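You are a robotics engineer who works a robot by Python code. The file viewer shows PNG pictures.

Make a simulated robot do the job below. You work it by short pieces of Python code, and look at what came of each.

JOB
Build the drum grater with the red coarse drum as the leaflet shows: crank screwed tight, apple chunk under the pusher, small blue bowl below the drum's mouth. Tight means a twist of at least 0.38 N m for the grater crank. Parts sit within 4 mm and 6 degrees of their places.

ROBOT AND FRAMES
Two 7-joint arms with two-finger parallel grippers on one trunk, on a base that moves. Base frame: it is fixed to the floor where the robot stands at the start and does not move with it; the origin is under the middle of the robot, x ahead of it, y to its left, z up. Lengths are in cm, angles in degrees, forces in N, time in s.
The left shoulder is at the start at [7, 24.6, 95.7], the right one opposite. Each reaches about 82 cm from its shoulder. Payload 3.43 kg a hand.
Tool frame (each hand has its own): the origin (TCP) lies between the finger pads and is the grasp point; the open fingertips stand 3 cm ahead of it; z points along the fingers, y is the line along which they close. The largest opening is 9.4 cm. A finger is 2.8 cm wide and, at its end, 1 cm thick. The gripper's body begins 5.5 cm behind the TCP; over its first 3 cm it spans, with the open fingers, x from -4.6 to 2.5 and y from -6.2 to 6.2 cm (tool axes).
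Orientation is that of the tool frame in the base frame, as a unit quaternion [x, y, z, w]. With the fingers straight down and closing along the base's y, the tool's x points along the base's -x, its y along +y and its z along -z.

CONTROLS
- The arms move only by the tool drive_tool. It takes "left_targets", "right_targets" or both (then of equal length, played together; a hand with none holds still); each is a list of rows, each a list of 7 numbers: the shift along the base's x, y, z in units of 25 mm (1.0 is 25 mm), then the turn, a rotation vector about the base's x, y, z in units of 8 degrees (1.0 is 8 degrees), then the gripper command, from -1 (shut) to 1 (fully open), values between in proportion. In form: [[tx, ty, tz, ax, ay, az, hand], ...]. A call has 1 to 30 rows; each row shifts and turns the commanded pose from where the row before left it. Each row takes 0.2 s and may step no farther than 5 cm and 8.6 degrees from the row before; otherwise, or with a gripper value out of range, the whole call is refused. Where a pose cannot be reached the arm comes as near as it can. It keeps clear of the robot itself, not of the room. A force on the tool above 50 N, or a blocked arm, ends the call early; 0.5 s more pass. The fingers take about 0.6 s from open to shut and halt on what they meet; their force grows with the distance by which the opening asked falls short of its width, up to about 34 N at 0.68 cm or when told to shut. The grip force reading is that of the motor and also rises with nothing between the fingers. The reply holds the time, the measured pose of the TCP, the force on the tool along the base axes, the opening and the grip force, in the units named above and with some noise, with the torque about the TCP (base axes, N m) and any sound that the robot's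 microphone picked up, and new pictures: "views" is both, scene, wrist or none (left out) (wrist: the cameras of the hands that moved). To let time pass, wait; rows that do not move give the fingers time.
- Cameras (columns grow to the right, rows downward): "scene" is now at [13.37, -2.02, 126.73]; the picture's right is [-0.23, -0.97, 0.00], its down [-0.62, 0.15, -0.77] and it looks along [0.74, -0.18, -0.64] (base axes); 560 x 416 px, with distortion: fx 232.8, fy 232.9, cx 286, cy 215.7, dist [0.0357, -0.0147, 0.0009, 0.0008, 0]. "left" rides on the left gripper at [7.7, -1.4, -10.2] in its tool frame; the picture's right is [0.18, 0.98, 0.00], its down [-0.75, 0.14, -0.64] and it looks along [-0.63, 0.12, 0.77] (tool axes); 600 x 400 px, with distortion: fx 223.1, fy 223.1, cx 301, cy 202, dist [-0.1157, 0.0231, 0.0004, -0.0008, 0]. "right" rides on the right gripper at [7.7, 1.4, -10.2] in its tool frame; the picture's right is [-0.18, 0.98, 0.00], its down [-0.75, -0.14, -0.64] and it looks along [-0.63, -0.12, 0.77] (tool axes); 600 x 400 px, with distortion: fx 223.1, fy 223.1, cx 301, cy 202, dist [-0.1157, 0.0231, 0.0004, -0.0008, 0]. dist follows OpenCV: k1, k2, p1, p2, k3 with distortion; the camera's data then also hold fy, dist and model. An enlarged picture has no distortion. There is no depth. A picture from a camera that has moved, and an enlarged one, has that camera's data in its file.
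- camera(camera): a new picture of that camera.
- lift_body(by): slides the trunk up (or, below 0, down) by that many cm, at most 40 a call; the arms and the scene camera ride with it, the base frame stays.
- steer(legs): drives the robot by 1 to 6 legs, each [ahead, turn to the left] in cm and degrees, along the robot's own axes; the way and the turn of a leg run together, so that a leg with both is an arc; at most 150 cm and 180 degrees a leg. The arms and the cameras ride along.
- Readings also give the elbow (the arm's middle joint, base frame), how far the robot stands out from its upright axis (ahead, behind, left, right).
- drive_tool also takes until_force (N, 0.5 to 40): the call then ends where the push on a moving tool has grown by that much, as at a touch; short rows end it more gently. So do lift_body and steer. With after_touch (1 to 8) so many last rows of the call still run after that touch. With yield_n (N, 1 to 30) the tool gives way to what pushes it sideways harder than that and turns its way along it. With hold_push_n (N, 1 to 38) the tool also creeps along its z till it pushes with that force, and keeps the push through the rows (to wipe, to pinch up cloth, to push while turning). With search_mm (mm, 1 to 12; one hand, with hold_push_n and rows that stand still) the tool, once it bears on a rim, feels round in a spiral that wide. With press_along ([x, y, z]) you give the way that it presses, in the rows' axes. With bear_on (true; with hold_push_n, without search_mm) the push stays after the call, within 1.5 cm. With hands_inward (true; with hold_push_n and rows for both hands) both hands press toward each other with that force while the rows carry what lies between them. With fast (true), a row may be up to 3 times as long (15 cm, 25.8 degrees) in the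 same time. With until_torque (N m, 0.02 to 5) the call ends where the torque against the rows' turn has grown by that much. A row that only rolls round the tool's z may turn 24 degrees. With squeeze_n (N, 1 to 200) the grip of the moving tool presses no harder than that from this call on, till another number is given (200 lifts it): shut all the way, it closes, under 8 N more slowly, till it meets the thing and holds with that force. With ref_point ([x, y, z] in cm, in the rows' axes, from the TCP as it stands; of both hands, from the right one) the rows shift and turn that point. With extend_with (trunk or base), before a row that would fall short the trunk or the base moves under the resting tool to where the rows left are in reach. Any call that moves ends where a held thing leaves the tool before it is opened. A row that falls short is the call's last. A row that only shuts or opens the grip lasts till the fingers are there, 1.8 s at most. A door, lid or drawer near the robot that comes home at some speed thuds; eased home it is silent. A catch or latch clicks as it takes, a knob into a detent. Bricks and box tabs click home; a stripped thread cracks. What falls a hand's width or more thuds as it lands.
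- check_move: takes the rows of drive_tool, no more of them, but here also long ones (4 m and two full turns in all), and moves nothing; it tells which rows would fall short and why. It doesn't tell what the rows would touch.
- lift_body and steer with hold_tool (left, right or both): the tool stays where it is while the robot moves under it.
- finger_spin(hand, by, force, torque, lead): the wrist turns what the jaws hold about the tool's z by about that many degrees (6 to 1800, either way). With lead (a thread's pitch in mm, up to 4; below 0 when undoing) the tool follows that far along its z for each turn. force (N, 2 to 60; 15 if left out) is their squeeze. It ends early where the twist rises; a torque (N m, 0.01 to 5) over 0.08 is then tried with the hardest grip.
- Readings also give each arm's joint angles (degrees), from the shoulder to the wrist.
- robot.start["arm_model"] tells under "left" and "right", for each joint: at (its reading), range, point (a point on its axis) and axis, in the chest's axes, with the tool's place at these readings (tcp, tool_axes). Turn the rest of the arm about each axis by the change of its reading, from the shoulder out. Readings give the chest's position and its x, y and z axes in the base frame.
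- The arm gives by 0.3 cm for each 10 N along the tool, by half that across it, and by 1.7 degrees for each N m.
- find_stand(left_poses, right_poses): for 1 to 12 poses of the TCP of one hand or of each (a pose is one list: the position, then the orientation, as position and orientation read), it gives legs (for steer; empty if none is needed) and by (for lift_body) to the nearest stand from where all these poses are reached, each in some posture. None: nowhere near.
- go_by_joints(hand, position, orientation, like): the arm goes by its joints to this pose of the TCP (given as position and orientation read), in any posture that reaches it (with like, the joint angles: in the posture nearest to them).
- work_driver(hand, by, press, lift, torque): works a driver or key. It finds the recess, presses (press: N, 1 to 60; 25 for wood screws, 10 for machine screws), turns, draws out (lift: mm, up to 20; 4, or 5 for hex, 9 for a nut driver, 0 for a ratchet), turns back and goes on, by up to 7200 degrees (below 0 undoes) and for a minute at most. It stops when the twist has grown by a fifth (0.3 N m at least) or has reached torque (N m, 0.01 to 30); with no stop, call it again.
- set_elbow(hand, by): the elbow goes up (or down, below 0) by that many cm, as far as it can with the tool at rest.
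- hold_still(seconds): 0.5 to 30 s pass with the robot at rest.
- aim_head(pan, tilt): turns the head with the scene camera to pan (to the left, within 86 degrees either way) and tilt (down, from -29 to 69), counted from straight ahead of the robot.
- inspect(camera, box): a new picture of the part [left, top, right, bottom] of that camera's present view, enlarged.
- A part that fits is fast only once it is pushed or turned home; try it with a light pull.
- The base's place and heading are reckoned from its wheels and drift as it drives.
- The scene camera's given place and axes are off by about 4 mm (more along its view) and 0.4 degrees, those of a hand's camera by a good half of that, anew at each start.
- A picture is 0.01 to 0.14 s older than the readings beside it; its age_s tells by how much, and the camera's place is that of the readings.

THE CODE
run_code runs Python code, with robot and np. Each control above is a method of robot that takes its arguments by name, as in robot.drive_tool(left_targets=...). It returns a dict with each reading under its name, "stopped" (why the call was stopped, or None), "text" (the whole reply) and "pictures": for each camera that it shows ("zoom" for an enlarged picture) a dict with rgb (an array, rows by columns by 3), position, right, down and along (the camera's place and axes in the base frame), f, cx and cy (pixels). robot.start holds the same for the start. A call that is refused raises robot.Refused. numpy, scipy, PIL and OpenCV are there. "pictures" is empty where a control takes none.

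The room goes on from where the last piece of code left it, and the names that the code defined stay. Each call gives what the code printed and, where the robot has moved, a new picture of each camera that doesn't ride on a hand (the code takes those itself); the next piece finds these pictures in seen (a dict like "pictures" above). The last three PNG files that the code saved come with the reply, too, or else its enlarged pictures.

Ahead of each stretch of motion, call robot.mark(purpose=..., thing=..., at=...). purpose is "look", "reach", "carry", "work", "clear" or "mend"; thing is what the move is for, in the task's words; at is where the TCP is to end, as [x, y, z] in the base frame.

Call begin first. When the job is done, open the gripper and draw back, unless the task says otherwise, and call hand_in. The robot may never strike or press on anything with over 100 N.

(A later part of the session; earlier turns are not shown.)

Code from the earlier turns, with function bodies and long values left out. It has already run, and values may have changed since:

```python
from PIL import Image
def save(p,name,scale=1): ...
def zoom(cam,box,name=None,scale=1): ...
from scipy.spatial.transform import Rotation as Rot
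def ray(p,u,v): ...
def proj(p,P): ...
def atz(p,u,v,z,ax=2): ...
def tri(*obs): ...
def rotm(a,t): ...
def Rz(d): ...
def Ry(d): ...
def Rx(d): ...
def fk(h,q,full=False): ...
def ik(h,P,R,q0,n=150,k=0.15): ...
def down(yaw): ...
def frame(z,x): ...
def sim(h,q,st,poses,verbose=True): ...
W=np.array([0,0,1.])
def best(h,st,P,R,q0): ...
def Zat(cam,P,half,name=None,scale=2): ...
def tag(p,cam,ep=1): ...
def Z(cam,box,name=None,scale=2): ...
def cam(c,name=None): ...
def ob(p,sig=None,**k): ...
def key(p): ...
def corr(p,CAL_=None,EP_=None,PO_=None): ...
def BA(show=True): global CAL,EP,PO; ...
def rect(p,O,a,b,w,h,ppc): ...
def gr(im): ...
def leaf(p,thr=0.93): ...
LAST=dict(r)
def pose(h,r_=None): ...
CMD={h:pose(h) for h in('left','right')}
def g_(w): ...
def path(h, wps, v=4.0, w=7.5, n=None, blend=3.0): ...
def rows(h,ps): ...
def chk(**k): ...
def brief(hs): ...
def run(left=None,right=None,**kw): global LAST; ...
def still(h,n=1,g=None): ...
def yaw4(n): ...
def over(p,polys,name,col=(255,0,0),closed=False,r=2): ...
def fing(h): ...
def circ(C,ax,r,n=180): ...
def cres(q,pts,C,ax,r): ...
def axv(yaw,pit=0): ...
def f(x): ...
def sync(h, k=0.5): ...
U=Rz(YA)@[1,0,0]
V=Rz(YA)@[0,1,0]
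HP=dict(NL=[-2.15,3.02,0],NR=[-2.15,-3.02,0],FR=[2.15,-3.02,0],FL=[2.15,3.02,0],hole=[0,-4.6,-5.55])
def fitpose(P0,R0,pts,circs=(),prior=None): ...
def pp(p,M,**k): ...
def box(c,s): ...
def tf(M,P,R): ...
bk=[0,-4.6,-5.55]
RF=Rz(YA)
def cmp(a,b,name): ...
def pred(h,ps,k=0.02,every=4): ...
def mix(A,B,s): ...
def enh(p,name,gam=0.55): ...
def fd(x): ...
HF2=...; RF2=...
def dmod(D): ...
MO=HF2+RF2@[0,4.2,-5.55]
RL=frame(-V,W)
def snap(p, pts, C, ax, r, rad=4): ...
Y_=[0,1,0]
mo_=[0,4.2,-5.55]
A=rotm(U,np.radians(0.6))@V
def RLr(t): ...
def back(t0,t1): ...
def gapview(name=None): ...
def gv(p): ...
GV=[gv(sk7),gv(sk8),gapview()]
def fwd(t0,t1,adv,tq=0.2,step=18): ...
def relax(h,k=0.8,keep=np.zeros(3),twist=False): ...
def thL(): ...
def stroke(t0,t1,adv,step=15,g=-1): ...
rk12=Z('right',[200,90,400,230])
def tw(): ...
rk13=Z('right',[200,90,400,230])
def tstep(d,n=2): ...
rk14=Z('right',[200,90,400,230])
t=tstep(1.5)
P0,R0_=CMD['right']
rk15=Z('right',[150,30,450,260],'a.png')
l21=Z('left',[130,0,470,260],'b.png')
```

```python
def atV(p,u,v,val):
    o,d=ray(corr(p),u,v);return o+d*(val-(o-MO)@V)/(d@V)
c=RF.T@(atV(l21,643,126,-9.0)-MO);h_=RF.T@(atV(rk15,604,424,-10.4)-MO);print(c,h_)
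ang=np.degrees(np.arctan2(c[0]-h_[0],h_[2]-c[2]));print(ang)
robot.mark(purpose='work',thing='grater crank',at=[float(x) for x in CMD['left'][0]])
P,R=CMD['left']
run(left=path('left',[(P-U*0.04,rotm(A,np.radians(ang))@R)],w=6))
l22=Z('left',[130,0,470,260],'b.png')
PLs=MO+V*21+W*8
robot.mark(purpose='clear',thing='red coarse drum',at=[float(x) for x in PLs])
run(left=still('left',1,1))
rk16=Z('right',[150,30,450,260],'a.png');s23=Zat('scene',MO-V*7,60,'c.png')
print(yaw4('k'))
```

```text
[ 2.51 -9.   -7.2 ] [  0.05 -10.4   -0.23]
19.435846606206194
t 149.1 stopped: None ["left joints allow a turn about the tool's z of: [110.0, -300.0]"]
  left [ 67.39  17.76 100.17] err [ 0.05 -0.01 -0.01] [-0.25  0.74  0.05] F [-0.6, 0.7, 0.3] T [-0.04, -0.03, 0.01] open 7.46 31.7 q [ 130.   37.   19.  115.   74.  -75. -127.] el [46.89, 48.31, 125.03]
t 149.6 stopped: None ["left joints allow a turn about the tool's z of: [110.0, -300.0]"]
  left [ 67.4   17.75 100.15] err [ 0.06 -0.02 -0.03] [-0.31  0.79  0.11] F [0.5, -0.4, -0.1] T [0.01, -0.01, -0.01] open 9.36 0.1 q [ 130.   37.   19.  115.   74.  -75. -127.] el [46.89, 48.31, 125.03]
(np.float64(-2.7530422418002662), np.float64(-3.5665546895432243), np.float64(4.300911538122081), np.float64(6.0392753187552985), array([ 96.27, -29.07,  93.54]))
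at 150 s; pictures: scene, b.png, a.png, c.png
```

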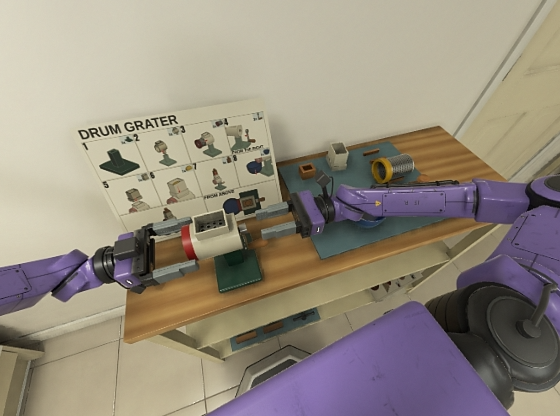

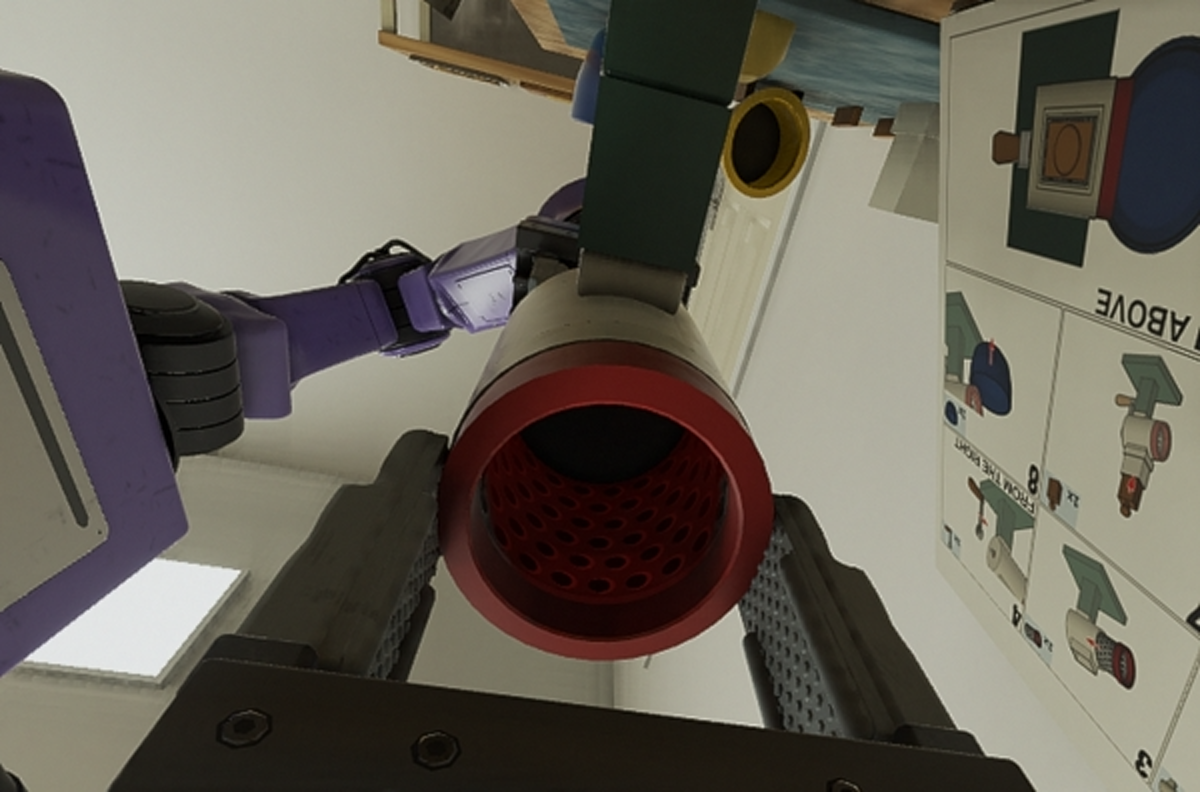

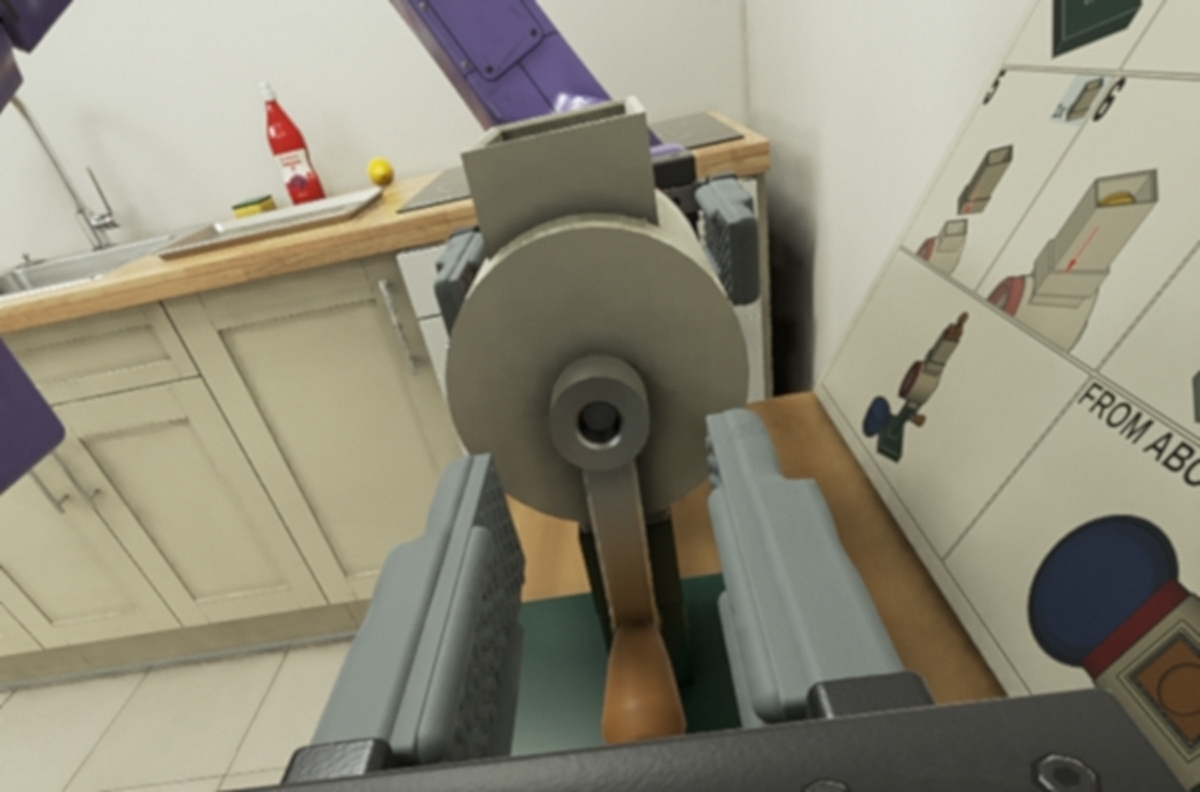

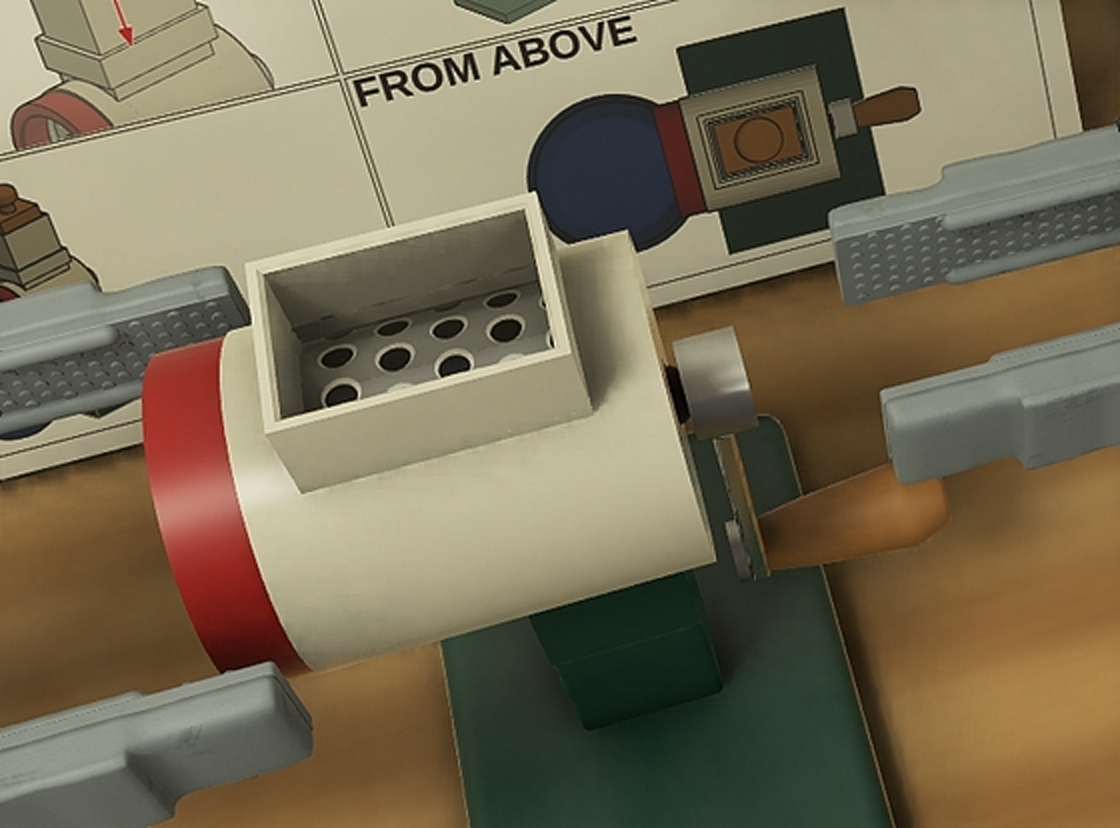

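```python
sync('left',0.7);sync('right',0.7)
CH=yaw4('k')[4];Rch=down(-3.2);Pch=CH-[0,0,1.3]
P,R=CMD['left']
pl_=path('left',[(P+V*3.5,),(P+V*11+W*4,RLr(90)),(PLs,RL)],v=2.0,w=8.3,blend=1.5)
P,R=CMD['right']
pr_=path('right',[(P+[2,-5,2],mix(R,Rch,.12)),(Pch+[-3,0,12],Rch,g_(6.4)),(Pch+[0,0,7],)],v=2.6,w=6.5)
print(len(pl_),len(pr_));n=max(len(pl_),len(pr_));pl_+=[pl_[-1]]*(n-len(pl_));pr_+=[pr_[-1]]*(n-len(pr_))
t=robot.check_move(left_targets=rows('left',pl_),right_targets=rows('right',pr_))['text'];print(t)
if 'every row' in t:
    robot.mark(purpose='reach',thing='feed chute',at=[float(x) for x in Pch])
    run(left=pl_,right=pr_)
    CM=box(np.array([0,0,-2.35]),[4.3,6.04,4.7])+box(np.array([0,0,-5.65]),[5.05,6.78,1.9])
    rc1=Zat('right',CH,110);over(rc1,tf(CM,CH,Rz(86.8)),'a.png');l23=Z('left',[150,0,450,220],'b.png');s24=Zat('scene',HF2-W*4,55,'c.png')
```

```text
26 23
every row is in reach
t 155.2 stopped: None ["left joints allow a turn about the tool's z of: [270.0, -90.0]", "right joints allow a turn about the tool's z of: [160.0, -240.0]"]
  left [ 66.01  35.82 108.17] err [-0.    0.11  0.01] [-0.    0.11 -0.4 ] F [-0.6, 0.2, 0.0] T [-0.01, -0.03, 0.0] open 9.36 0.0 q [ 150.   41.   -7.  103.   80. -112.   83.] el [39.22, 49.93, 129.77]
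  right [ 96.25 -28.98  99.17] err [-0.02  0.09 -0.07] [ 0.45 -0.13 -0.01] F [0.5, 0.6, -0.2] T [0.01, -0.02, -0.03] open 6.35 0.1 q [ 107.   50.   70.   58.  -42. -109.   55.] el [63.24, -36.0, 117.28]
at 155 s; pictures: scene, a.png, b.png, c.png
```

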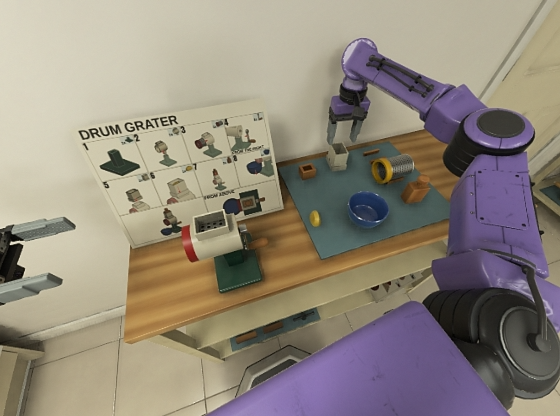

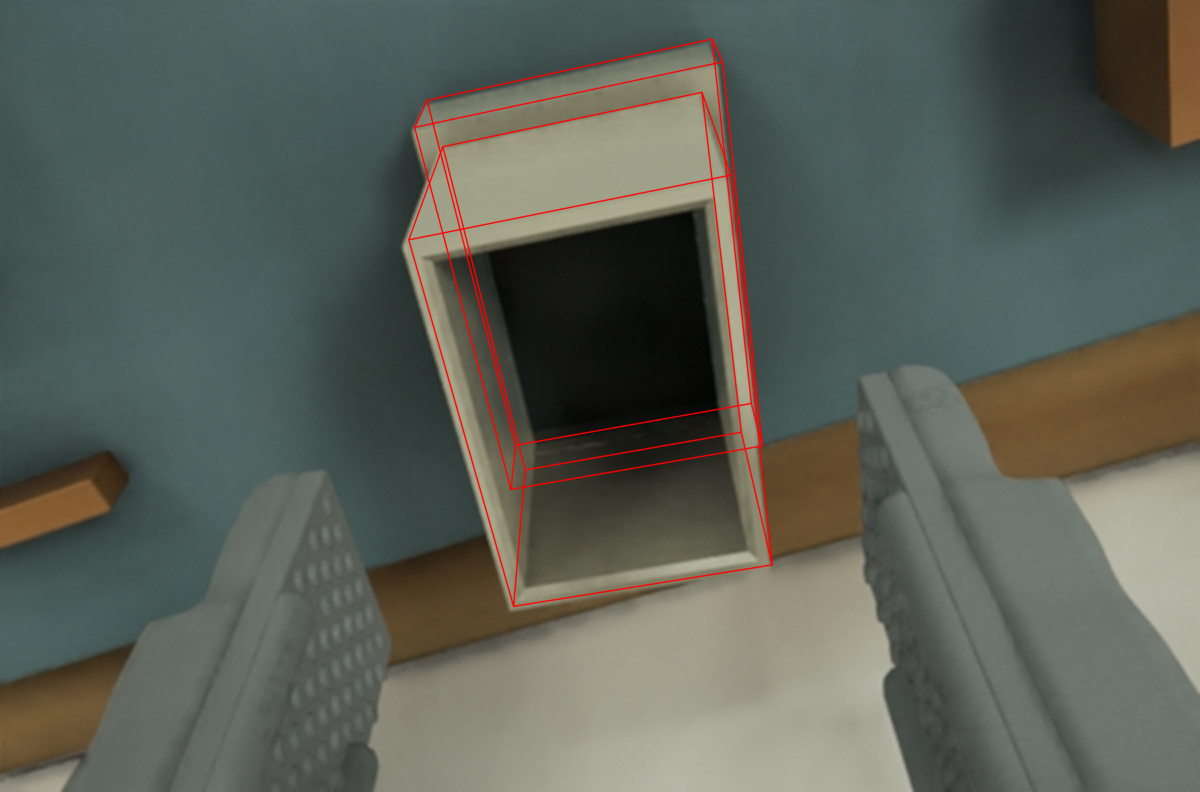

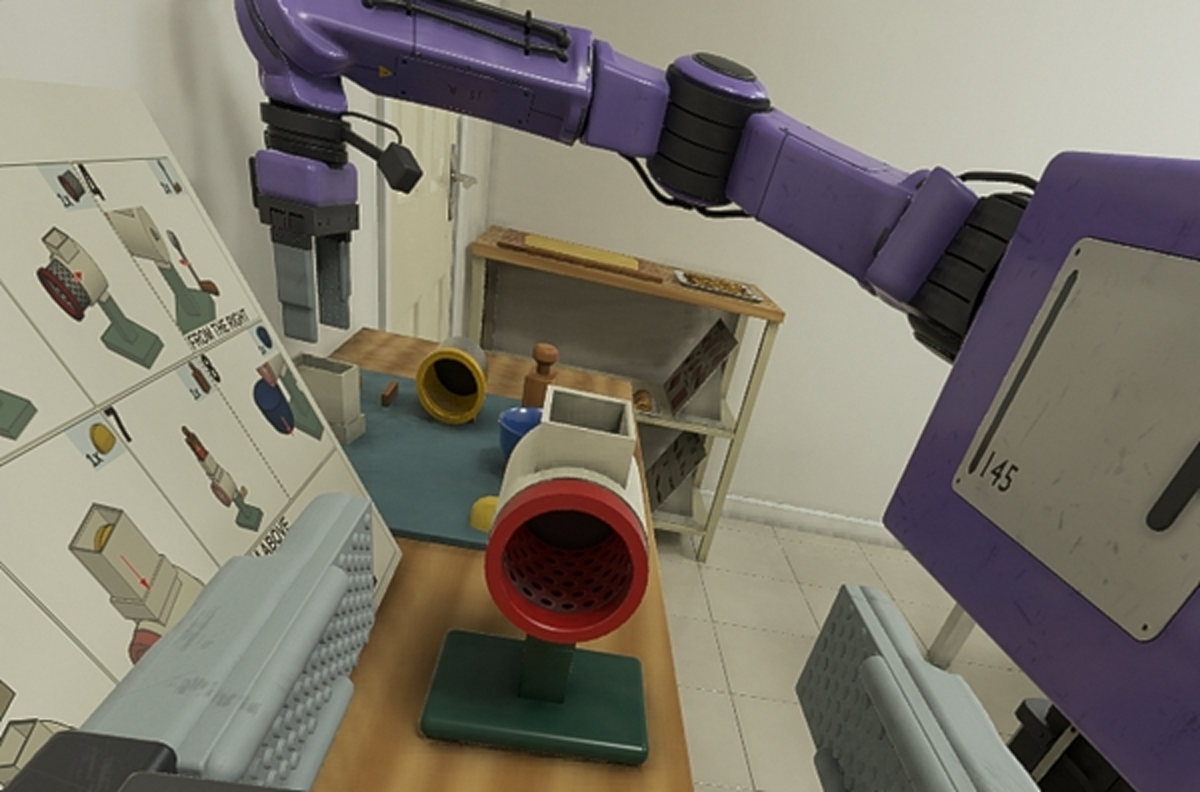

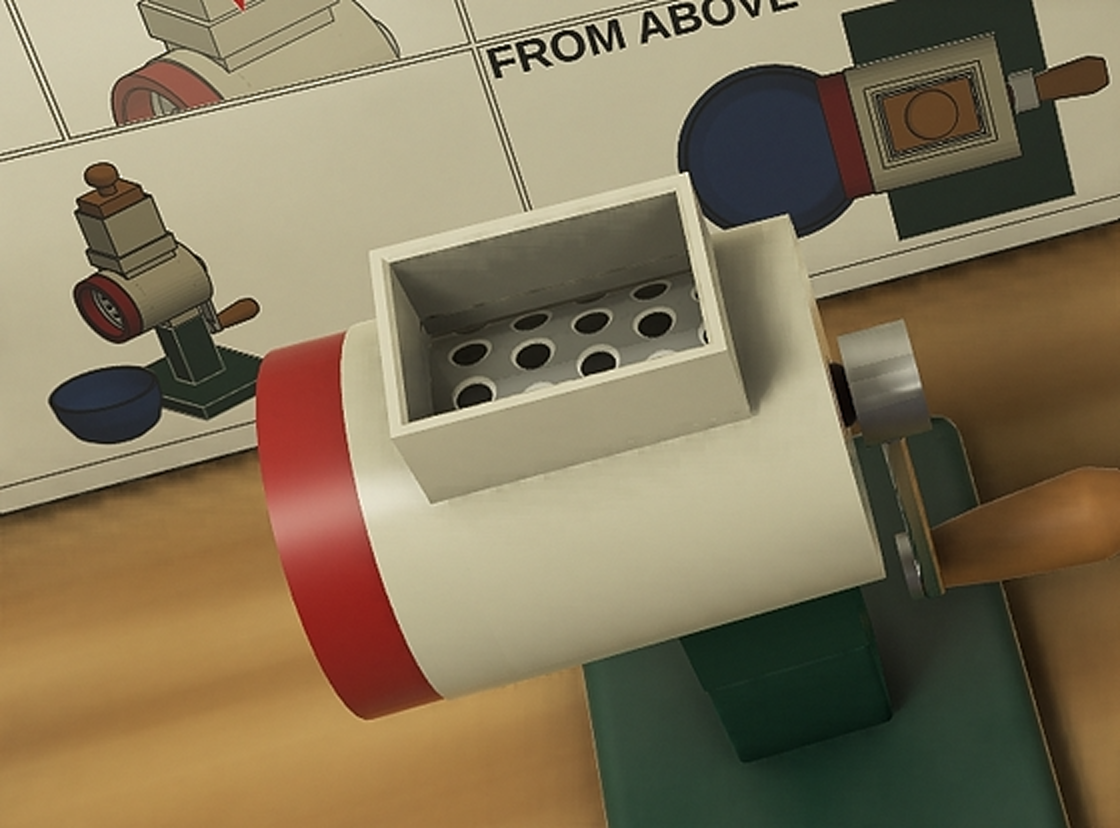

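```python
ln=Zat('left',HF2-W*2,45,'c.png')
ob(rc1,sig=.002,kNL=(728,181),kNR=(402,246),kFR=(510,611),kFL=(773,566));print(leaf(l23,.9));BA(False)
CH=yaw4('k')[4];print(yaw4('k'));Pch=CH-[0,0,1.3]
sync('right',0.6)
r=run(right=path('right',[(Pch,Rch,g_(5.9))],v=1.6))
if not r['stopped'] and np.linalg.norm(r['right_contact_force'])<3:
    run(right=still('right',1,-1),squeeze_n=16);GC=pose('right')
    rc2=Z('right',[130,40,470,270])
    robot.mark(purpose='carry',thing='feed chute',at=[float(x) for x in HF2+W*3.8])
    run(right=path('right',[(Pch+[0,0,3],)],v=0.8))
    rc3=Z('right',[130,40,470,270],'b.png');cmp(rc2,rc3,'a.png')
```

```text
13
rms 0.5679878897373448 {'scene': array([-0.65, -0.2 , -0.7 , -0.25,  0.09, -0.07]), 'left': array([ 0.01,  0.24,  0.16, -0.33,  0.14, -0.01]), 'right': array([-0.12, -0.09,  0.57,  0.26, -0.06,  0.02])} [ 0.   -0.08  0.08] sd [0.07 0.08 0.07 0.07 0.06 0.06 0.04 0.04 0.04 0.04 0.04 0.05 0.03 0.04 0.03 0.05 0.04 0.04]
outlier scene cNR 3.8
(np.float64(-2.5095381978832427), np.float64(-3.1702816658557316), np.float64(4.334505550990358), np.float64(6.0124456639199515), array([ 96.27, -29.08,  93.54]))
t 157.1 stopped: None ["right joints allow a turn about the tool's z of: [160.0, -230.0]"]
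  right [ 96.27 -29.09  92.16] err [-0.   -0.01 -0.08] [-0.11  0.12 -0.12] F [0.4, 0.9, -0.6] T [0.01, 0.02, -0.01] open 6.05 0.0 q [ 100.   51.   70.   59.  -48. -100.   52.] el [63.47, -36.6, 114.8]
t 158.3 stopped: None ["right joints allow a turn about the tool's z of: [160.0, -230.0]"]
  right [ 96.36 -28.96  92.26] err [0.09 0.12 0.02] [-0.11  0.12 -0.12] F [-0.4, 0.4, -0.3] T [0.03, 0.0, 0.04] open 4.72 13.2 q [ 100.   50.   70.   59.  -47. -100.   52.] el [63.47, -36.6, 114.8]
t 159.9 stopped: None ["right joints allow a turn about the tool's z of: [160.0, -230.0]"]
  right [ 96.3  -29.05  95.37] err [0.03 0.03 0.13] [-0.11  0.12 -0.12] F [-0.5, -0.1, -1.0] T [0.0, 0.01, 0.02] open 4.71 13.6 q [ 104.   50.   69.   59.  -45. -104.   53.] el [63.53, -36.51, 116.07]
at 160 s; pictures: scene, c.png, b.png, a.png
```

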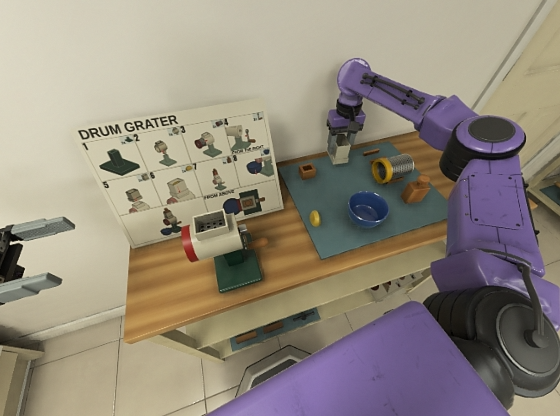

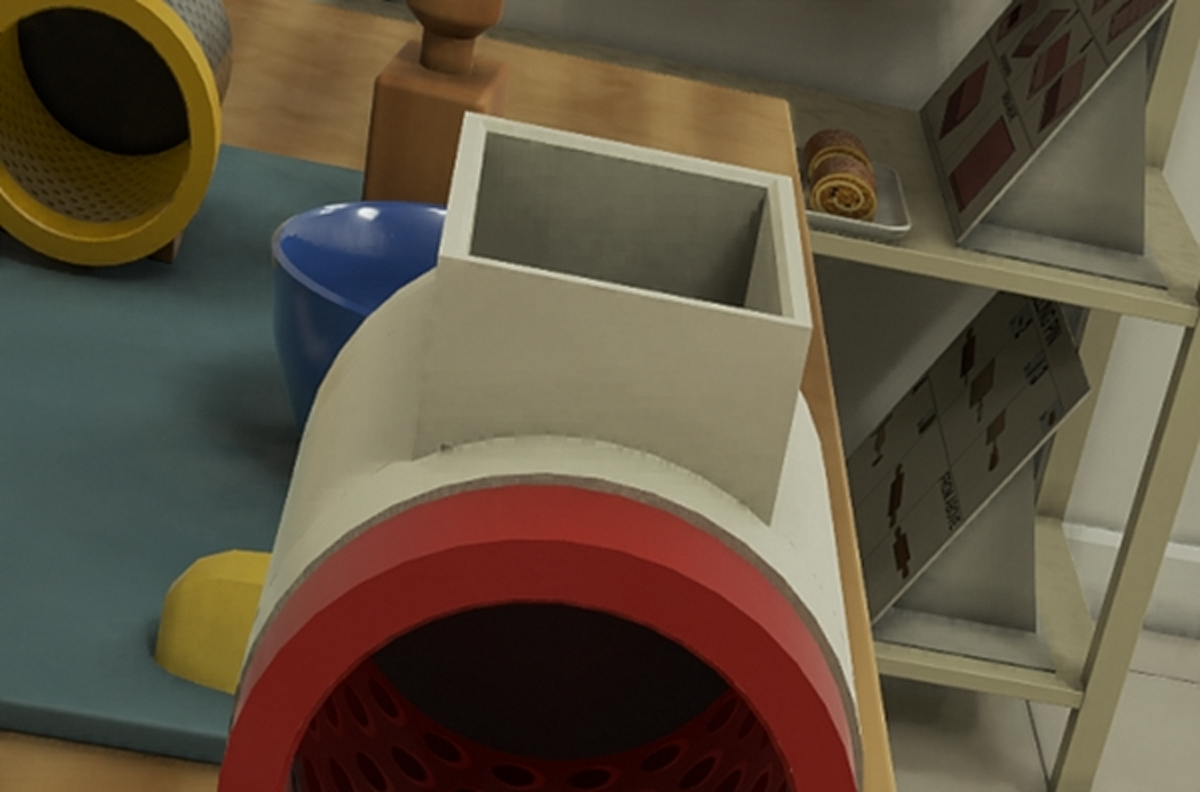

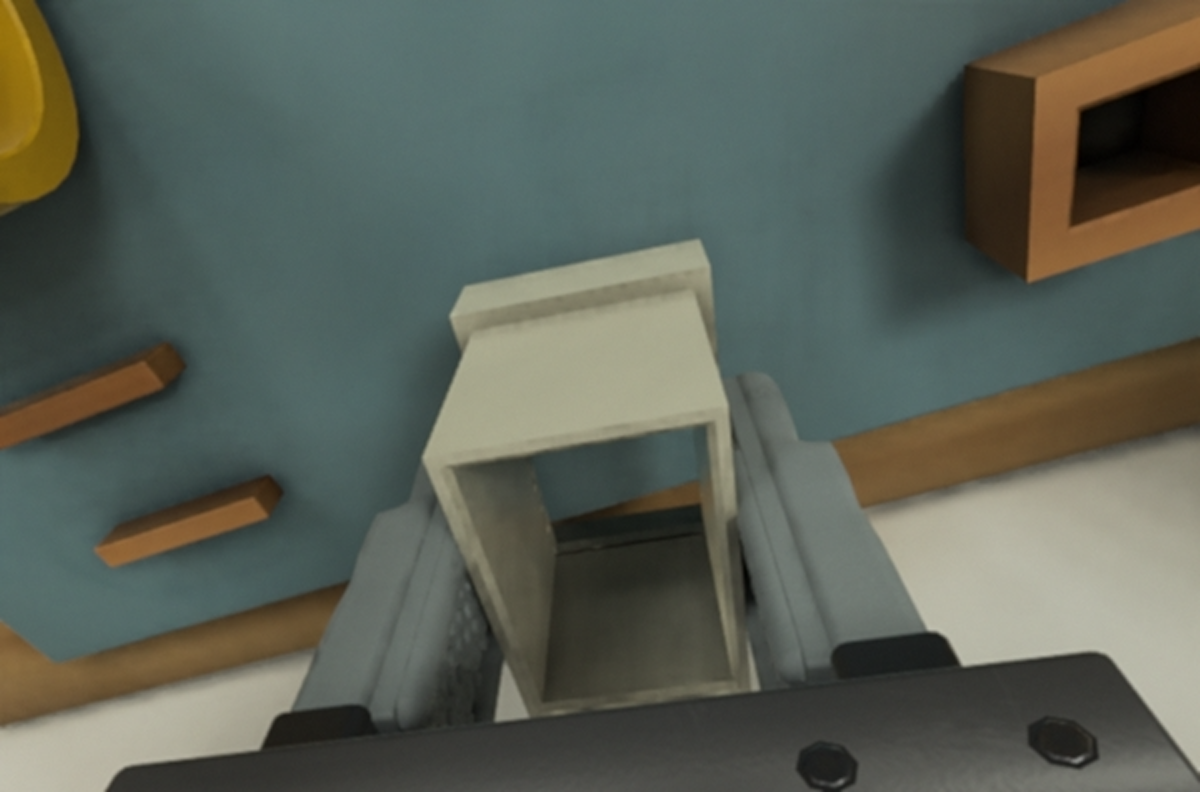

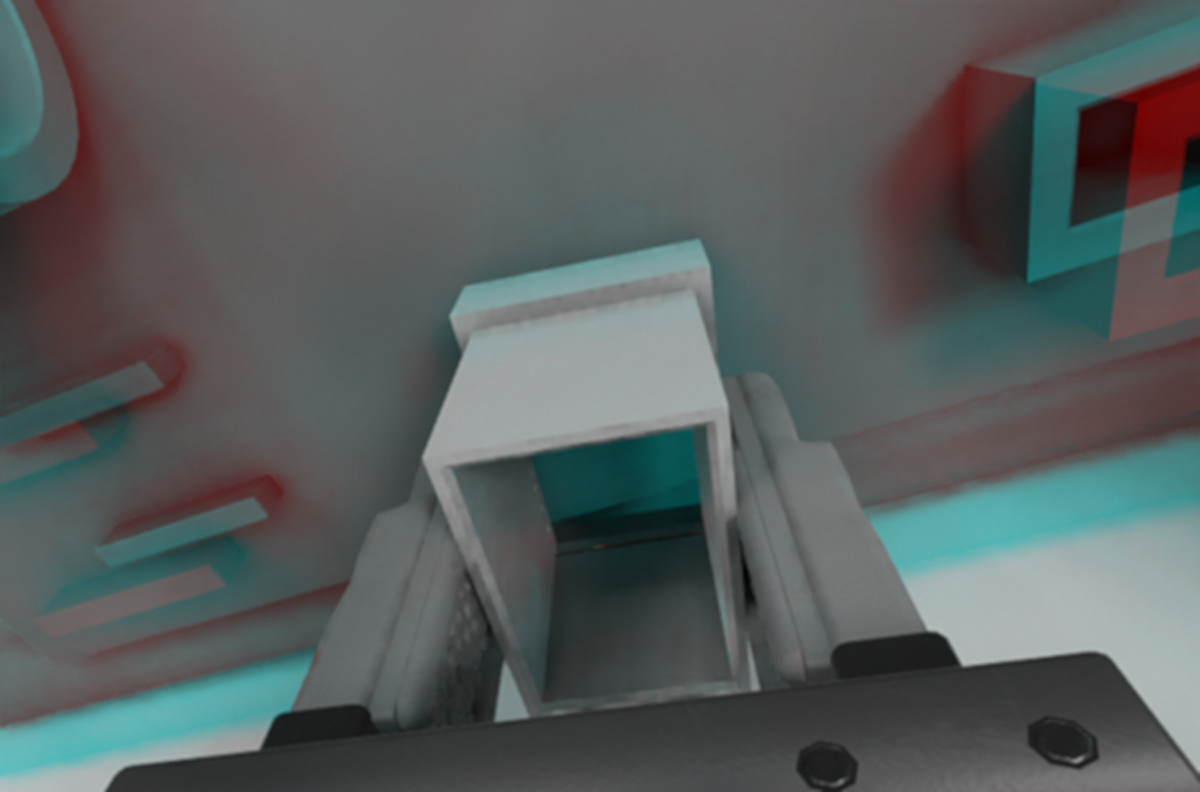

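```python
Hn,HRn=fitpose(HF2,RF2,pp(s24,HP,NL=(391,437),NR=(725,349),FR=(687,172),FL=(370,251))+pp(ln,HP,FR=(465,111),NR=(792,177),NL=(812,329),FL=(438,256)),[(s24,bk,Y_,3.93,[(790,216),(830,360),(885,575)]),(s24,mo_,Y_,3.93,[(341,370),(360,510),(400,630)])])
print('housing',Hn,RF.T@(Hn-HF2),Rot.from_matrix(RF.T@HRn).as_rotvec(degrees=True))
Rcp=HRn@down(90);Pcp=Hn+HRn[:,2]*6.5
sync('right',0.5)
p1=path('right',[(Pch+[-2,1,8],down(2)),([76,-4,113],down(70)),(Pcp+[0.5,-2,2],Rcp),(Pcp,)],v=3.0,w=7,blend=2);print(len(p1))
t=robot.check_move(right_targets=rows('right',p1))['text'];print(t)
if 'every row' in t:
    run(right=p1)
    rc4=Z('right',[130,40,470,270]);cmp(rc3,rc4,'a.png');s25=Zat('scene',Hn+W*1,45,'b.png');l25=Zat('left',Hn+W*2,60,'c.png')
```

```text
fit rms 0.58 max 1.4
housing [ 67.84  10.53 105.67] [-0.08 -0.01 -0.01] [-0.    0.17  0.08]
21
every row is in reach
t 164.7 stopped: None ["right joints allow a turn about the tool's z of: [190.0, -250.0]"]
  right [ 67.69  10.49 112.26] err [-0.17 -0.04  0.09] [ 0.18 -0.33  0.24] F [0.1, 0.3, -1.2] T [0.01, 0.0, -0.01] open 4.71 13.7 q [ 119.   21.   91.   98.  -21. -119.   36.] el [65.41, -22.65, 125.92]
at 165 s; pictures: scene, a.png, b.png, c.png
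```

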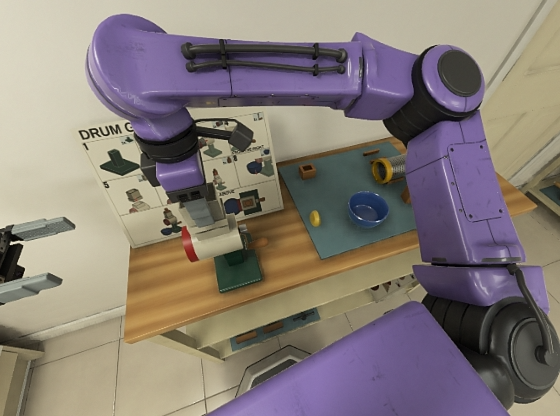

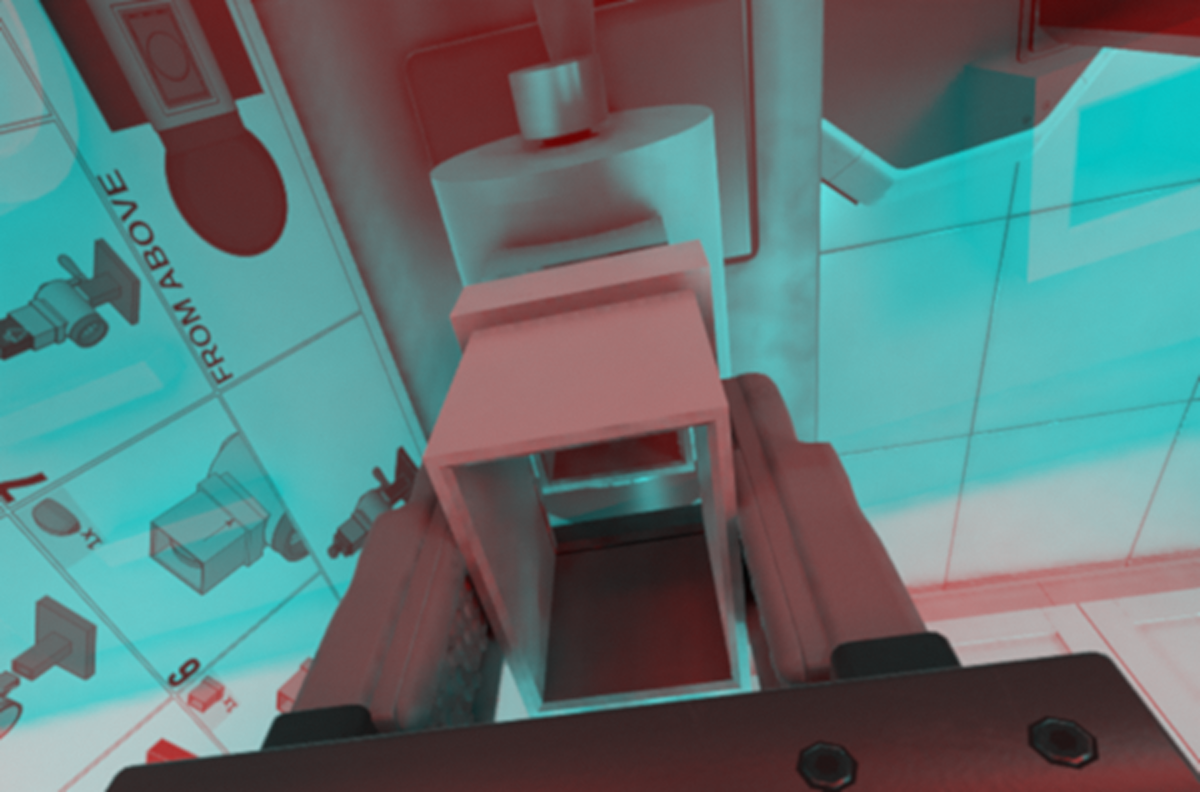

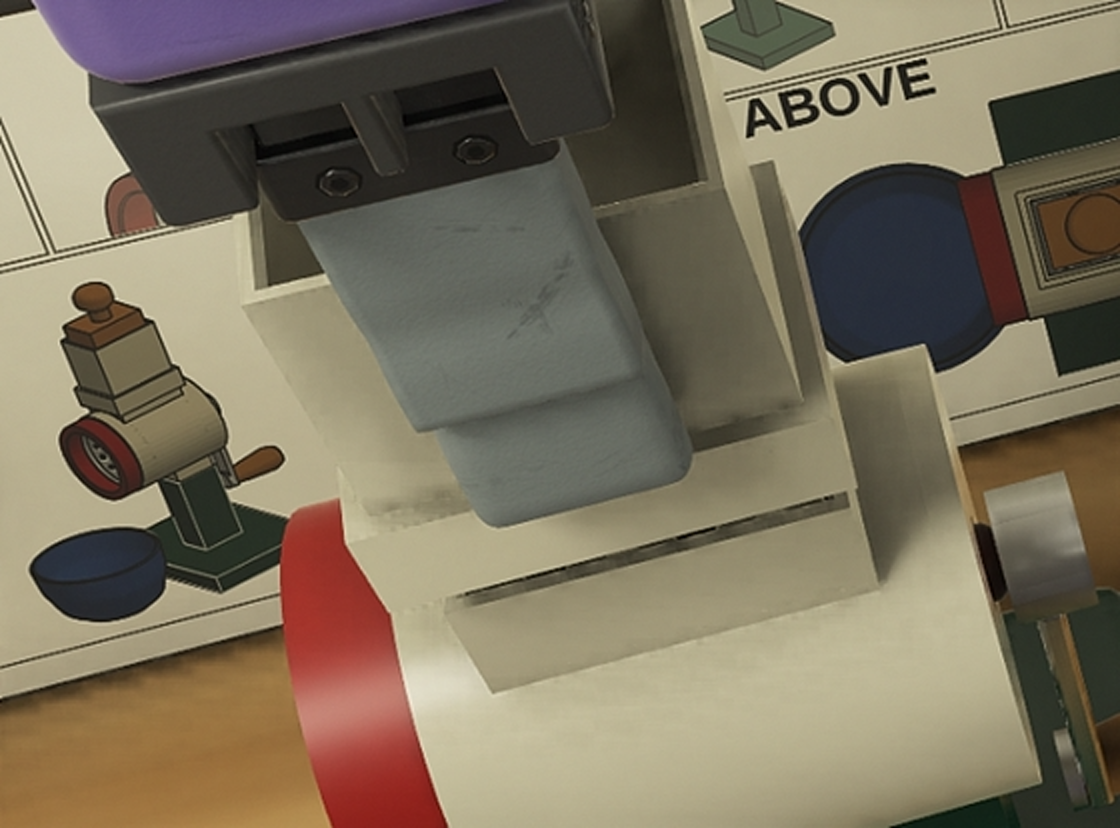

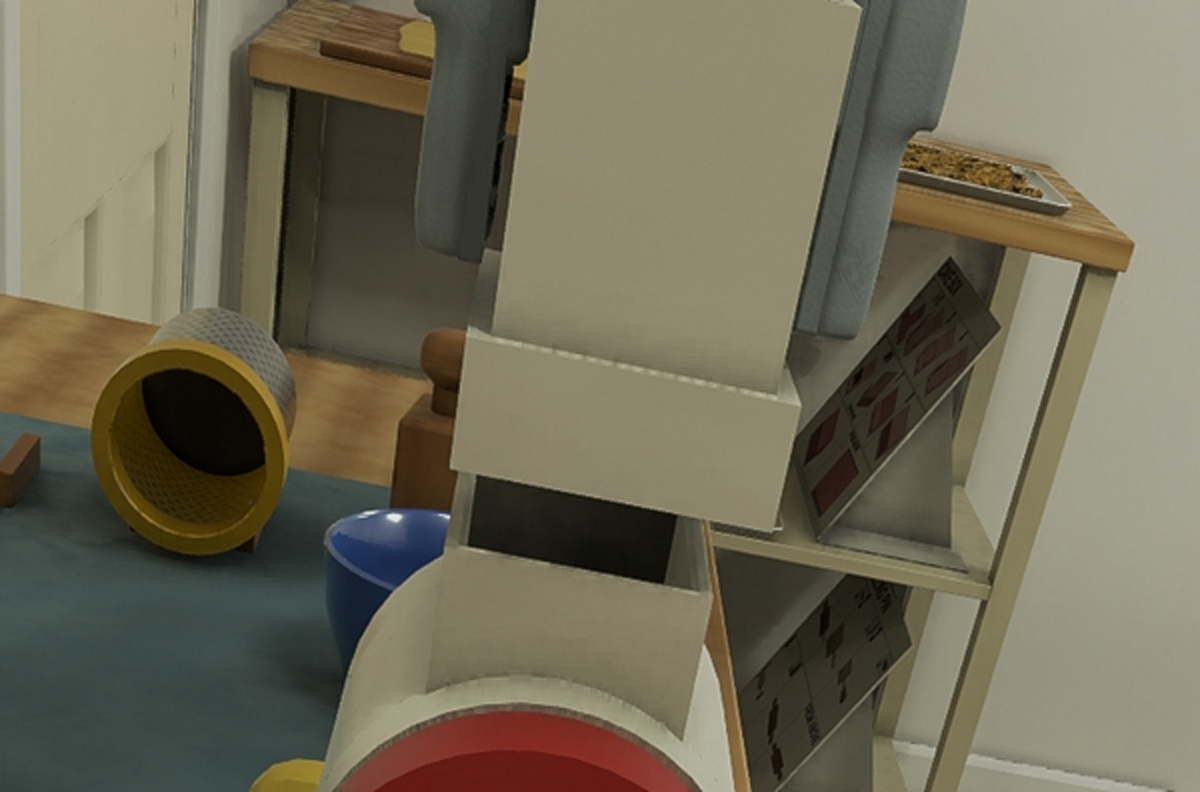

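```python
CP=dict(NL=[-2.16,3.02,0],NR=[-2.16,-3.02,0],FR=[2.16,-3.02,0],bNL=[-2.52,3.38,-6.6],bNR=[-2.52,-3.38,-6.6],bFL=[2.52,3.38,-6.6],bFR=[2.52,-3.38,-6.6],mFL=[2.52,3.38,-4.7],mNL=[-2.52,3.38,-4.7])
Cn,CRn=fitpose(Hn+W*7.8,HRn,pp(s25,CP,NL=(243,305),NR=(722,189),bNL=(390,615),bNR=(856,487))+pp(l25,CP,bFL=(450,468),bNL=(774,531),mFL=(467,335),mNL=(800,404),NL=(861,7))+pp(rc4,CP,FR=(422,459),NR=(728,406),bFR=(463,286),bNR=(700,238)))
H2,HR2=fitpose(Hn,HRn,pp(s25,HP,NL=(445,617),NR=(858,505))+pp(l25,HP,FL=(443,546),NL=(713,597)),prior=[.3,.3,.3,.1,.1,.1])
off=HRn.T@(Cn+CRn@[0,0,-6.6]-H2);print('neck shift',H2-Hn,'collar off',off,Rot.from_matrix(HRn.T@CRn).as_rotvec(degrees=True))
```

```text
fit rms 2.44 max 6.4
fit rms 1.21 max 3.3
neck shift [-0.04 -0.03 -0.16] collar off [-0.3   0.18  1.34] [-0.61 -0.    0.63]
at 165 s; pictures: none, as the robot has not moved
```

```python
Pc,Rc=CMD['right'];dR=HRn@CRn.T;B=Cn+CRn@[0,0,-6.6]
P1=B-HRn@(off-[0,0,0.3])+dR@(Pc-B)
run(right=path('right',[(P1,dR@Rc)],v=0.4))
s26=Zat('scene',Hn+W*1,45,'b.png');l26=Zat('left',Hn+W*2,60,'c.png')
```

```text
t 166.1 stopped: None ["right joints allow a turn about the tool's z of: [190.0, -250.0]"]
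  right [ 68.14  10.15 111.22] err [-0.04 -0.17  0.09] [-0.03 -0.28  0.38] F [0.2, 0.9, -1.0] T [-0.02, 0.01, -0.02] open 4.71 13.7 q [ 118.   22.   90.   99.  -24. -117.   36.] el [65.75, -23.22, 125.53]
at 166 s; pictures: scene, b.png, c.png
```

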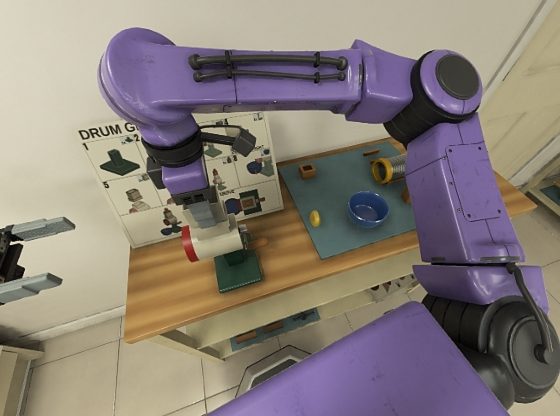

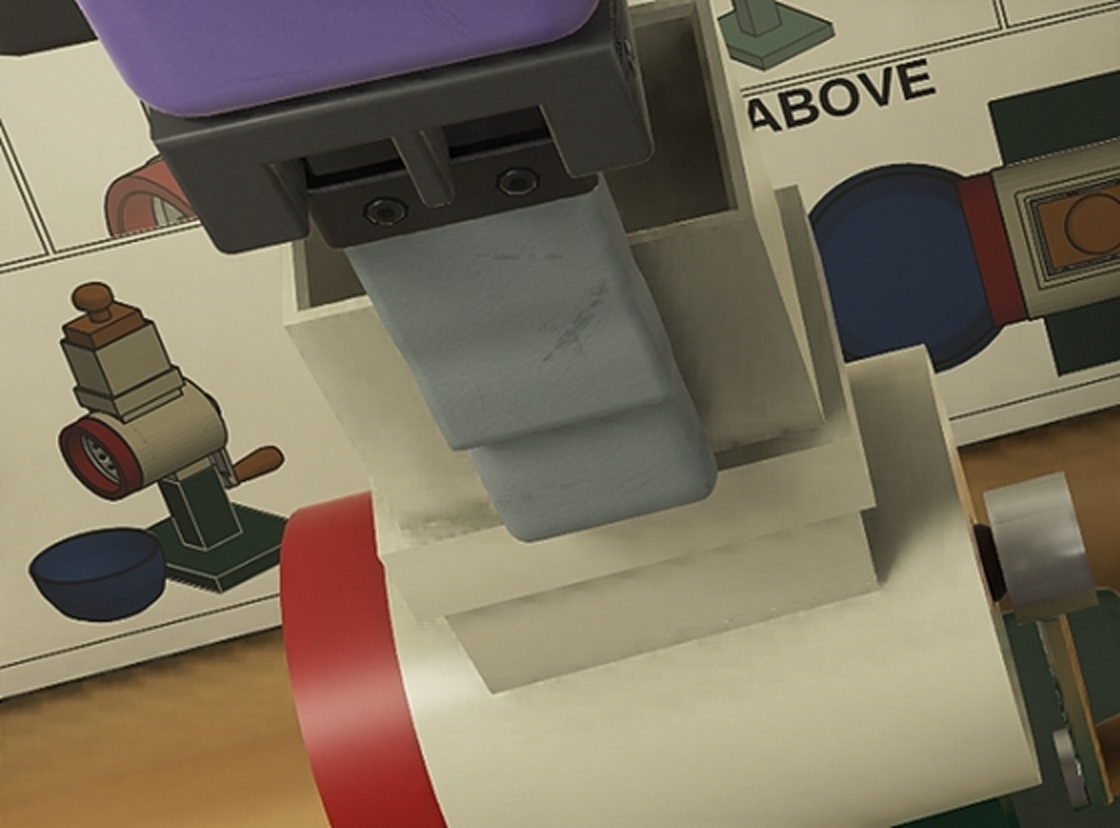

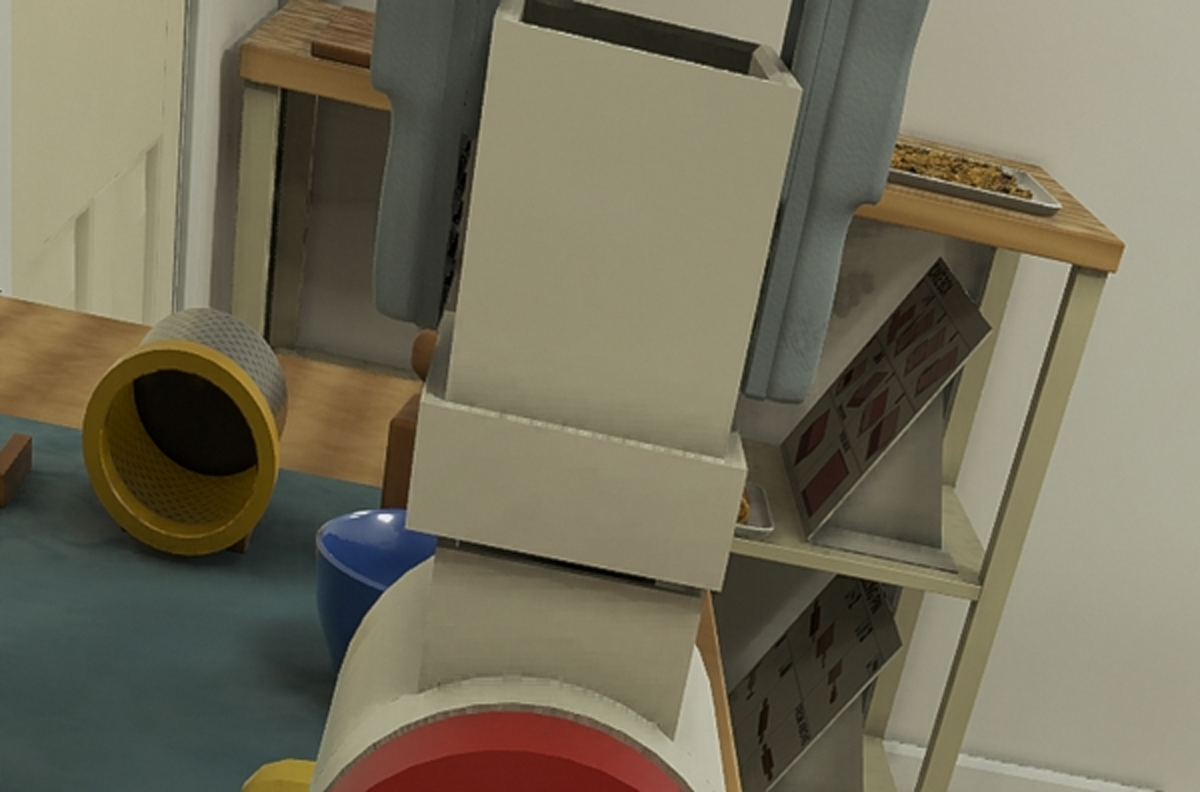

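```python
Cn,CRn=fitpose(Hn+W*6.8,HRn,pp(s26,CP,NL=(284,325),NR=(751,217),bNL=(418,626),bNR=(876,507))+pp(l26,CP,bFL=(405,528),bNL=(721,591),mFL=(421,398),mNL=(746,470),NL=(802,89)))
off=HRn.T@(Cn+CRn@[0,0,-6.6]-H2);print('collar off',off,Rot.from_matrix(HRn.T@CRn).as_rotvec(degrees=True))
Pc,Rc=CMD['right'];P1=Pc-HRn@[off[0]*.75,off[1]*.75,0.1]
r=run(right=[(P1,Rc,-1)]*2+[(P1-W*d,Rc,-1) for d in np.arange(0.15,2.11,0.2)],until_force=5)
print('sunk',Pc[2]-pose('right')[0][2])
s27=Zat('scene',Hn+W*1,45,'b.png');l27=Zat('left',Hn+W*2,60,'c.png')
```

```text
fit rms 1.67 max 4.4
collar off [0.22 0.06 0.24] [ 0.48 -0.13  1.39]
t 169.1 stopped: stopped in row 12 (right hand): the force on the tool changed by as much as was asked; the commanded pose now lies on the row's line, as far along as the tool got ["right joints allow a turn about the tool's z of: [200.0, -250.0]", "stopped in row 12 (right hand): the force on the tool changed by as much as was asked; the commanded pose now lies on the row's line, as far along as the tool got"]
  right [ 67.89  10.44 109.71] err [-0.13  0.18  0.63] [0.2  0.13 0.3 ] F [0.3, 0.0, 0.6] T [-0.02, -0.03, 0.0] open 4.71 13.8 q [ 116.   22.   89.  101.  -26. -115.   35.] el [65.55, -23.18, 124.53]
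sunk 1.4151061129012135
at 169 s; pictures: scene, b.png, c.png
```

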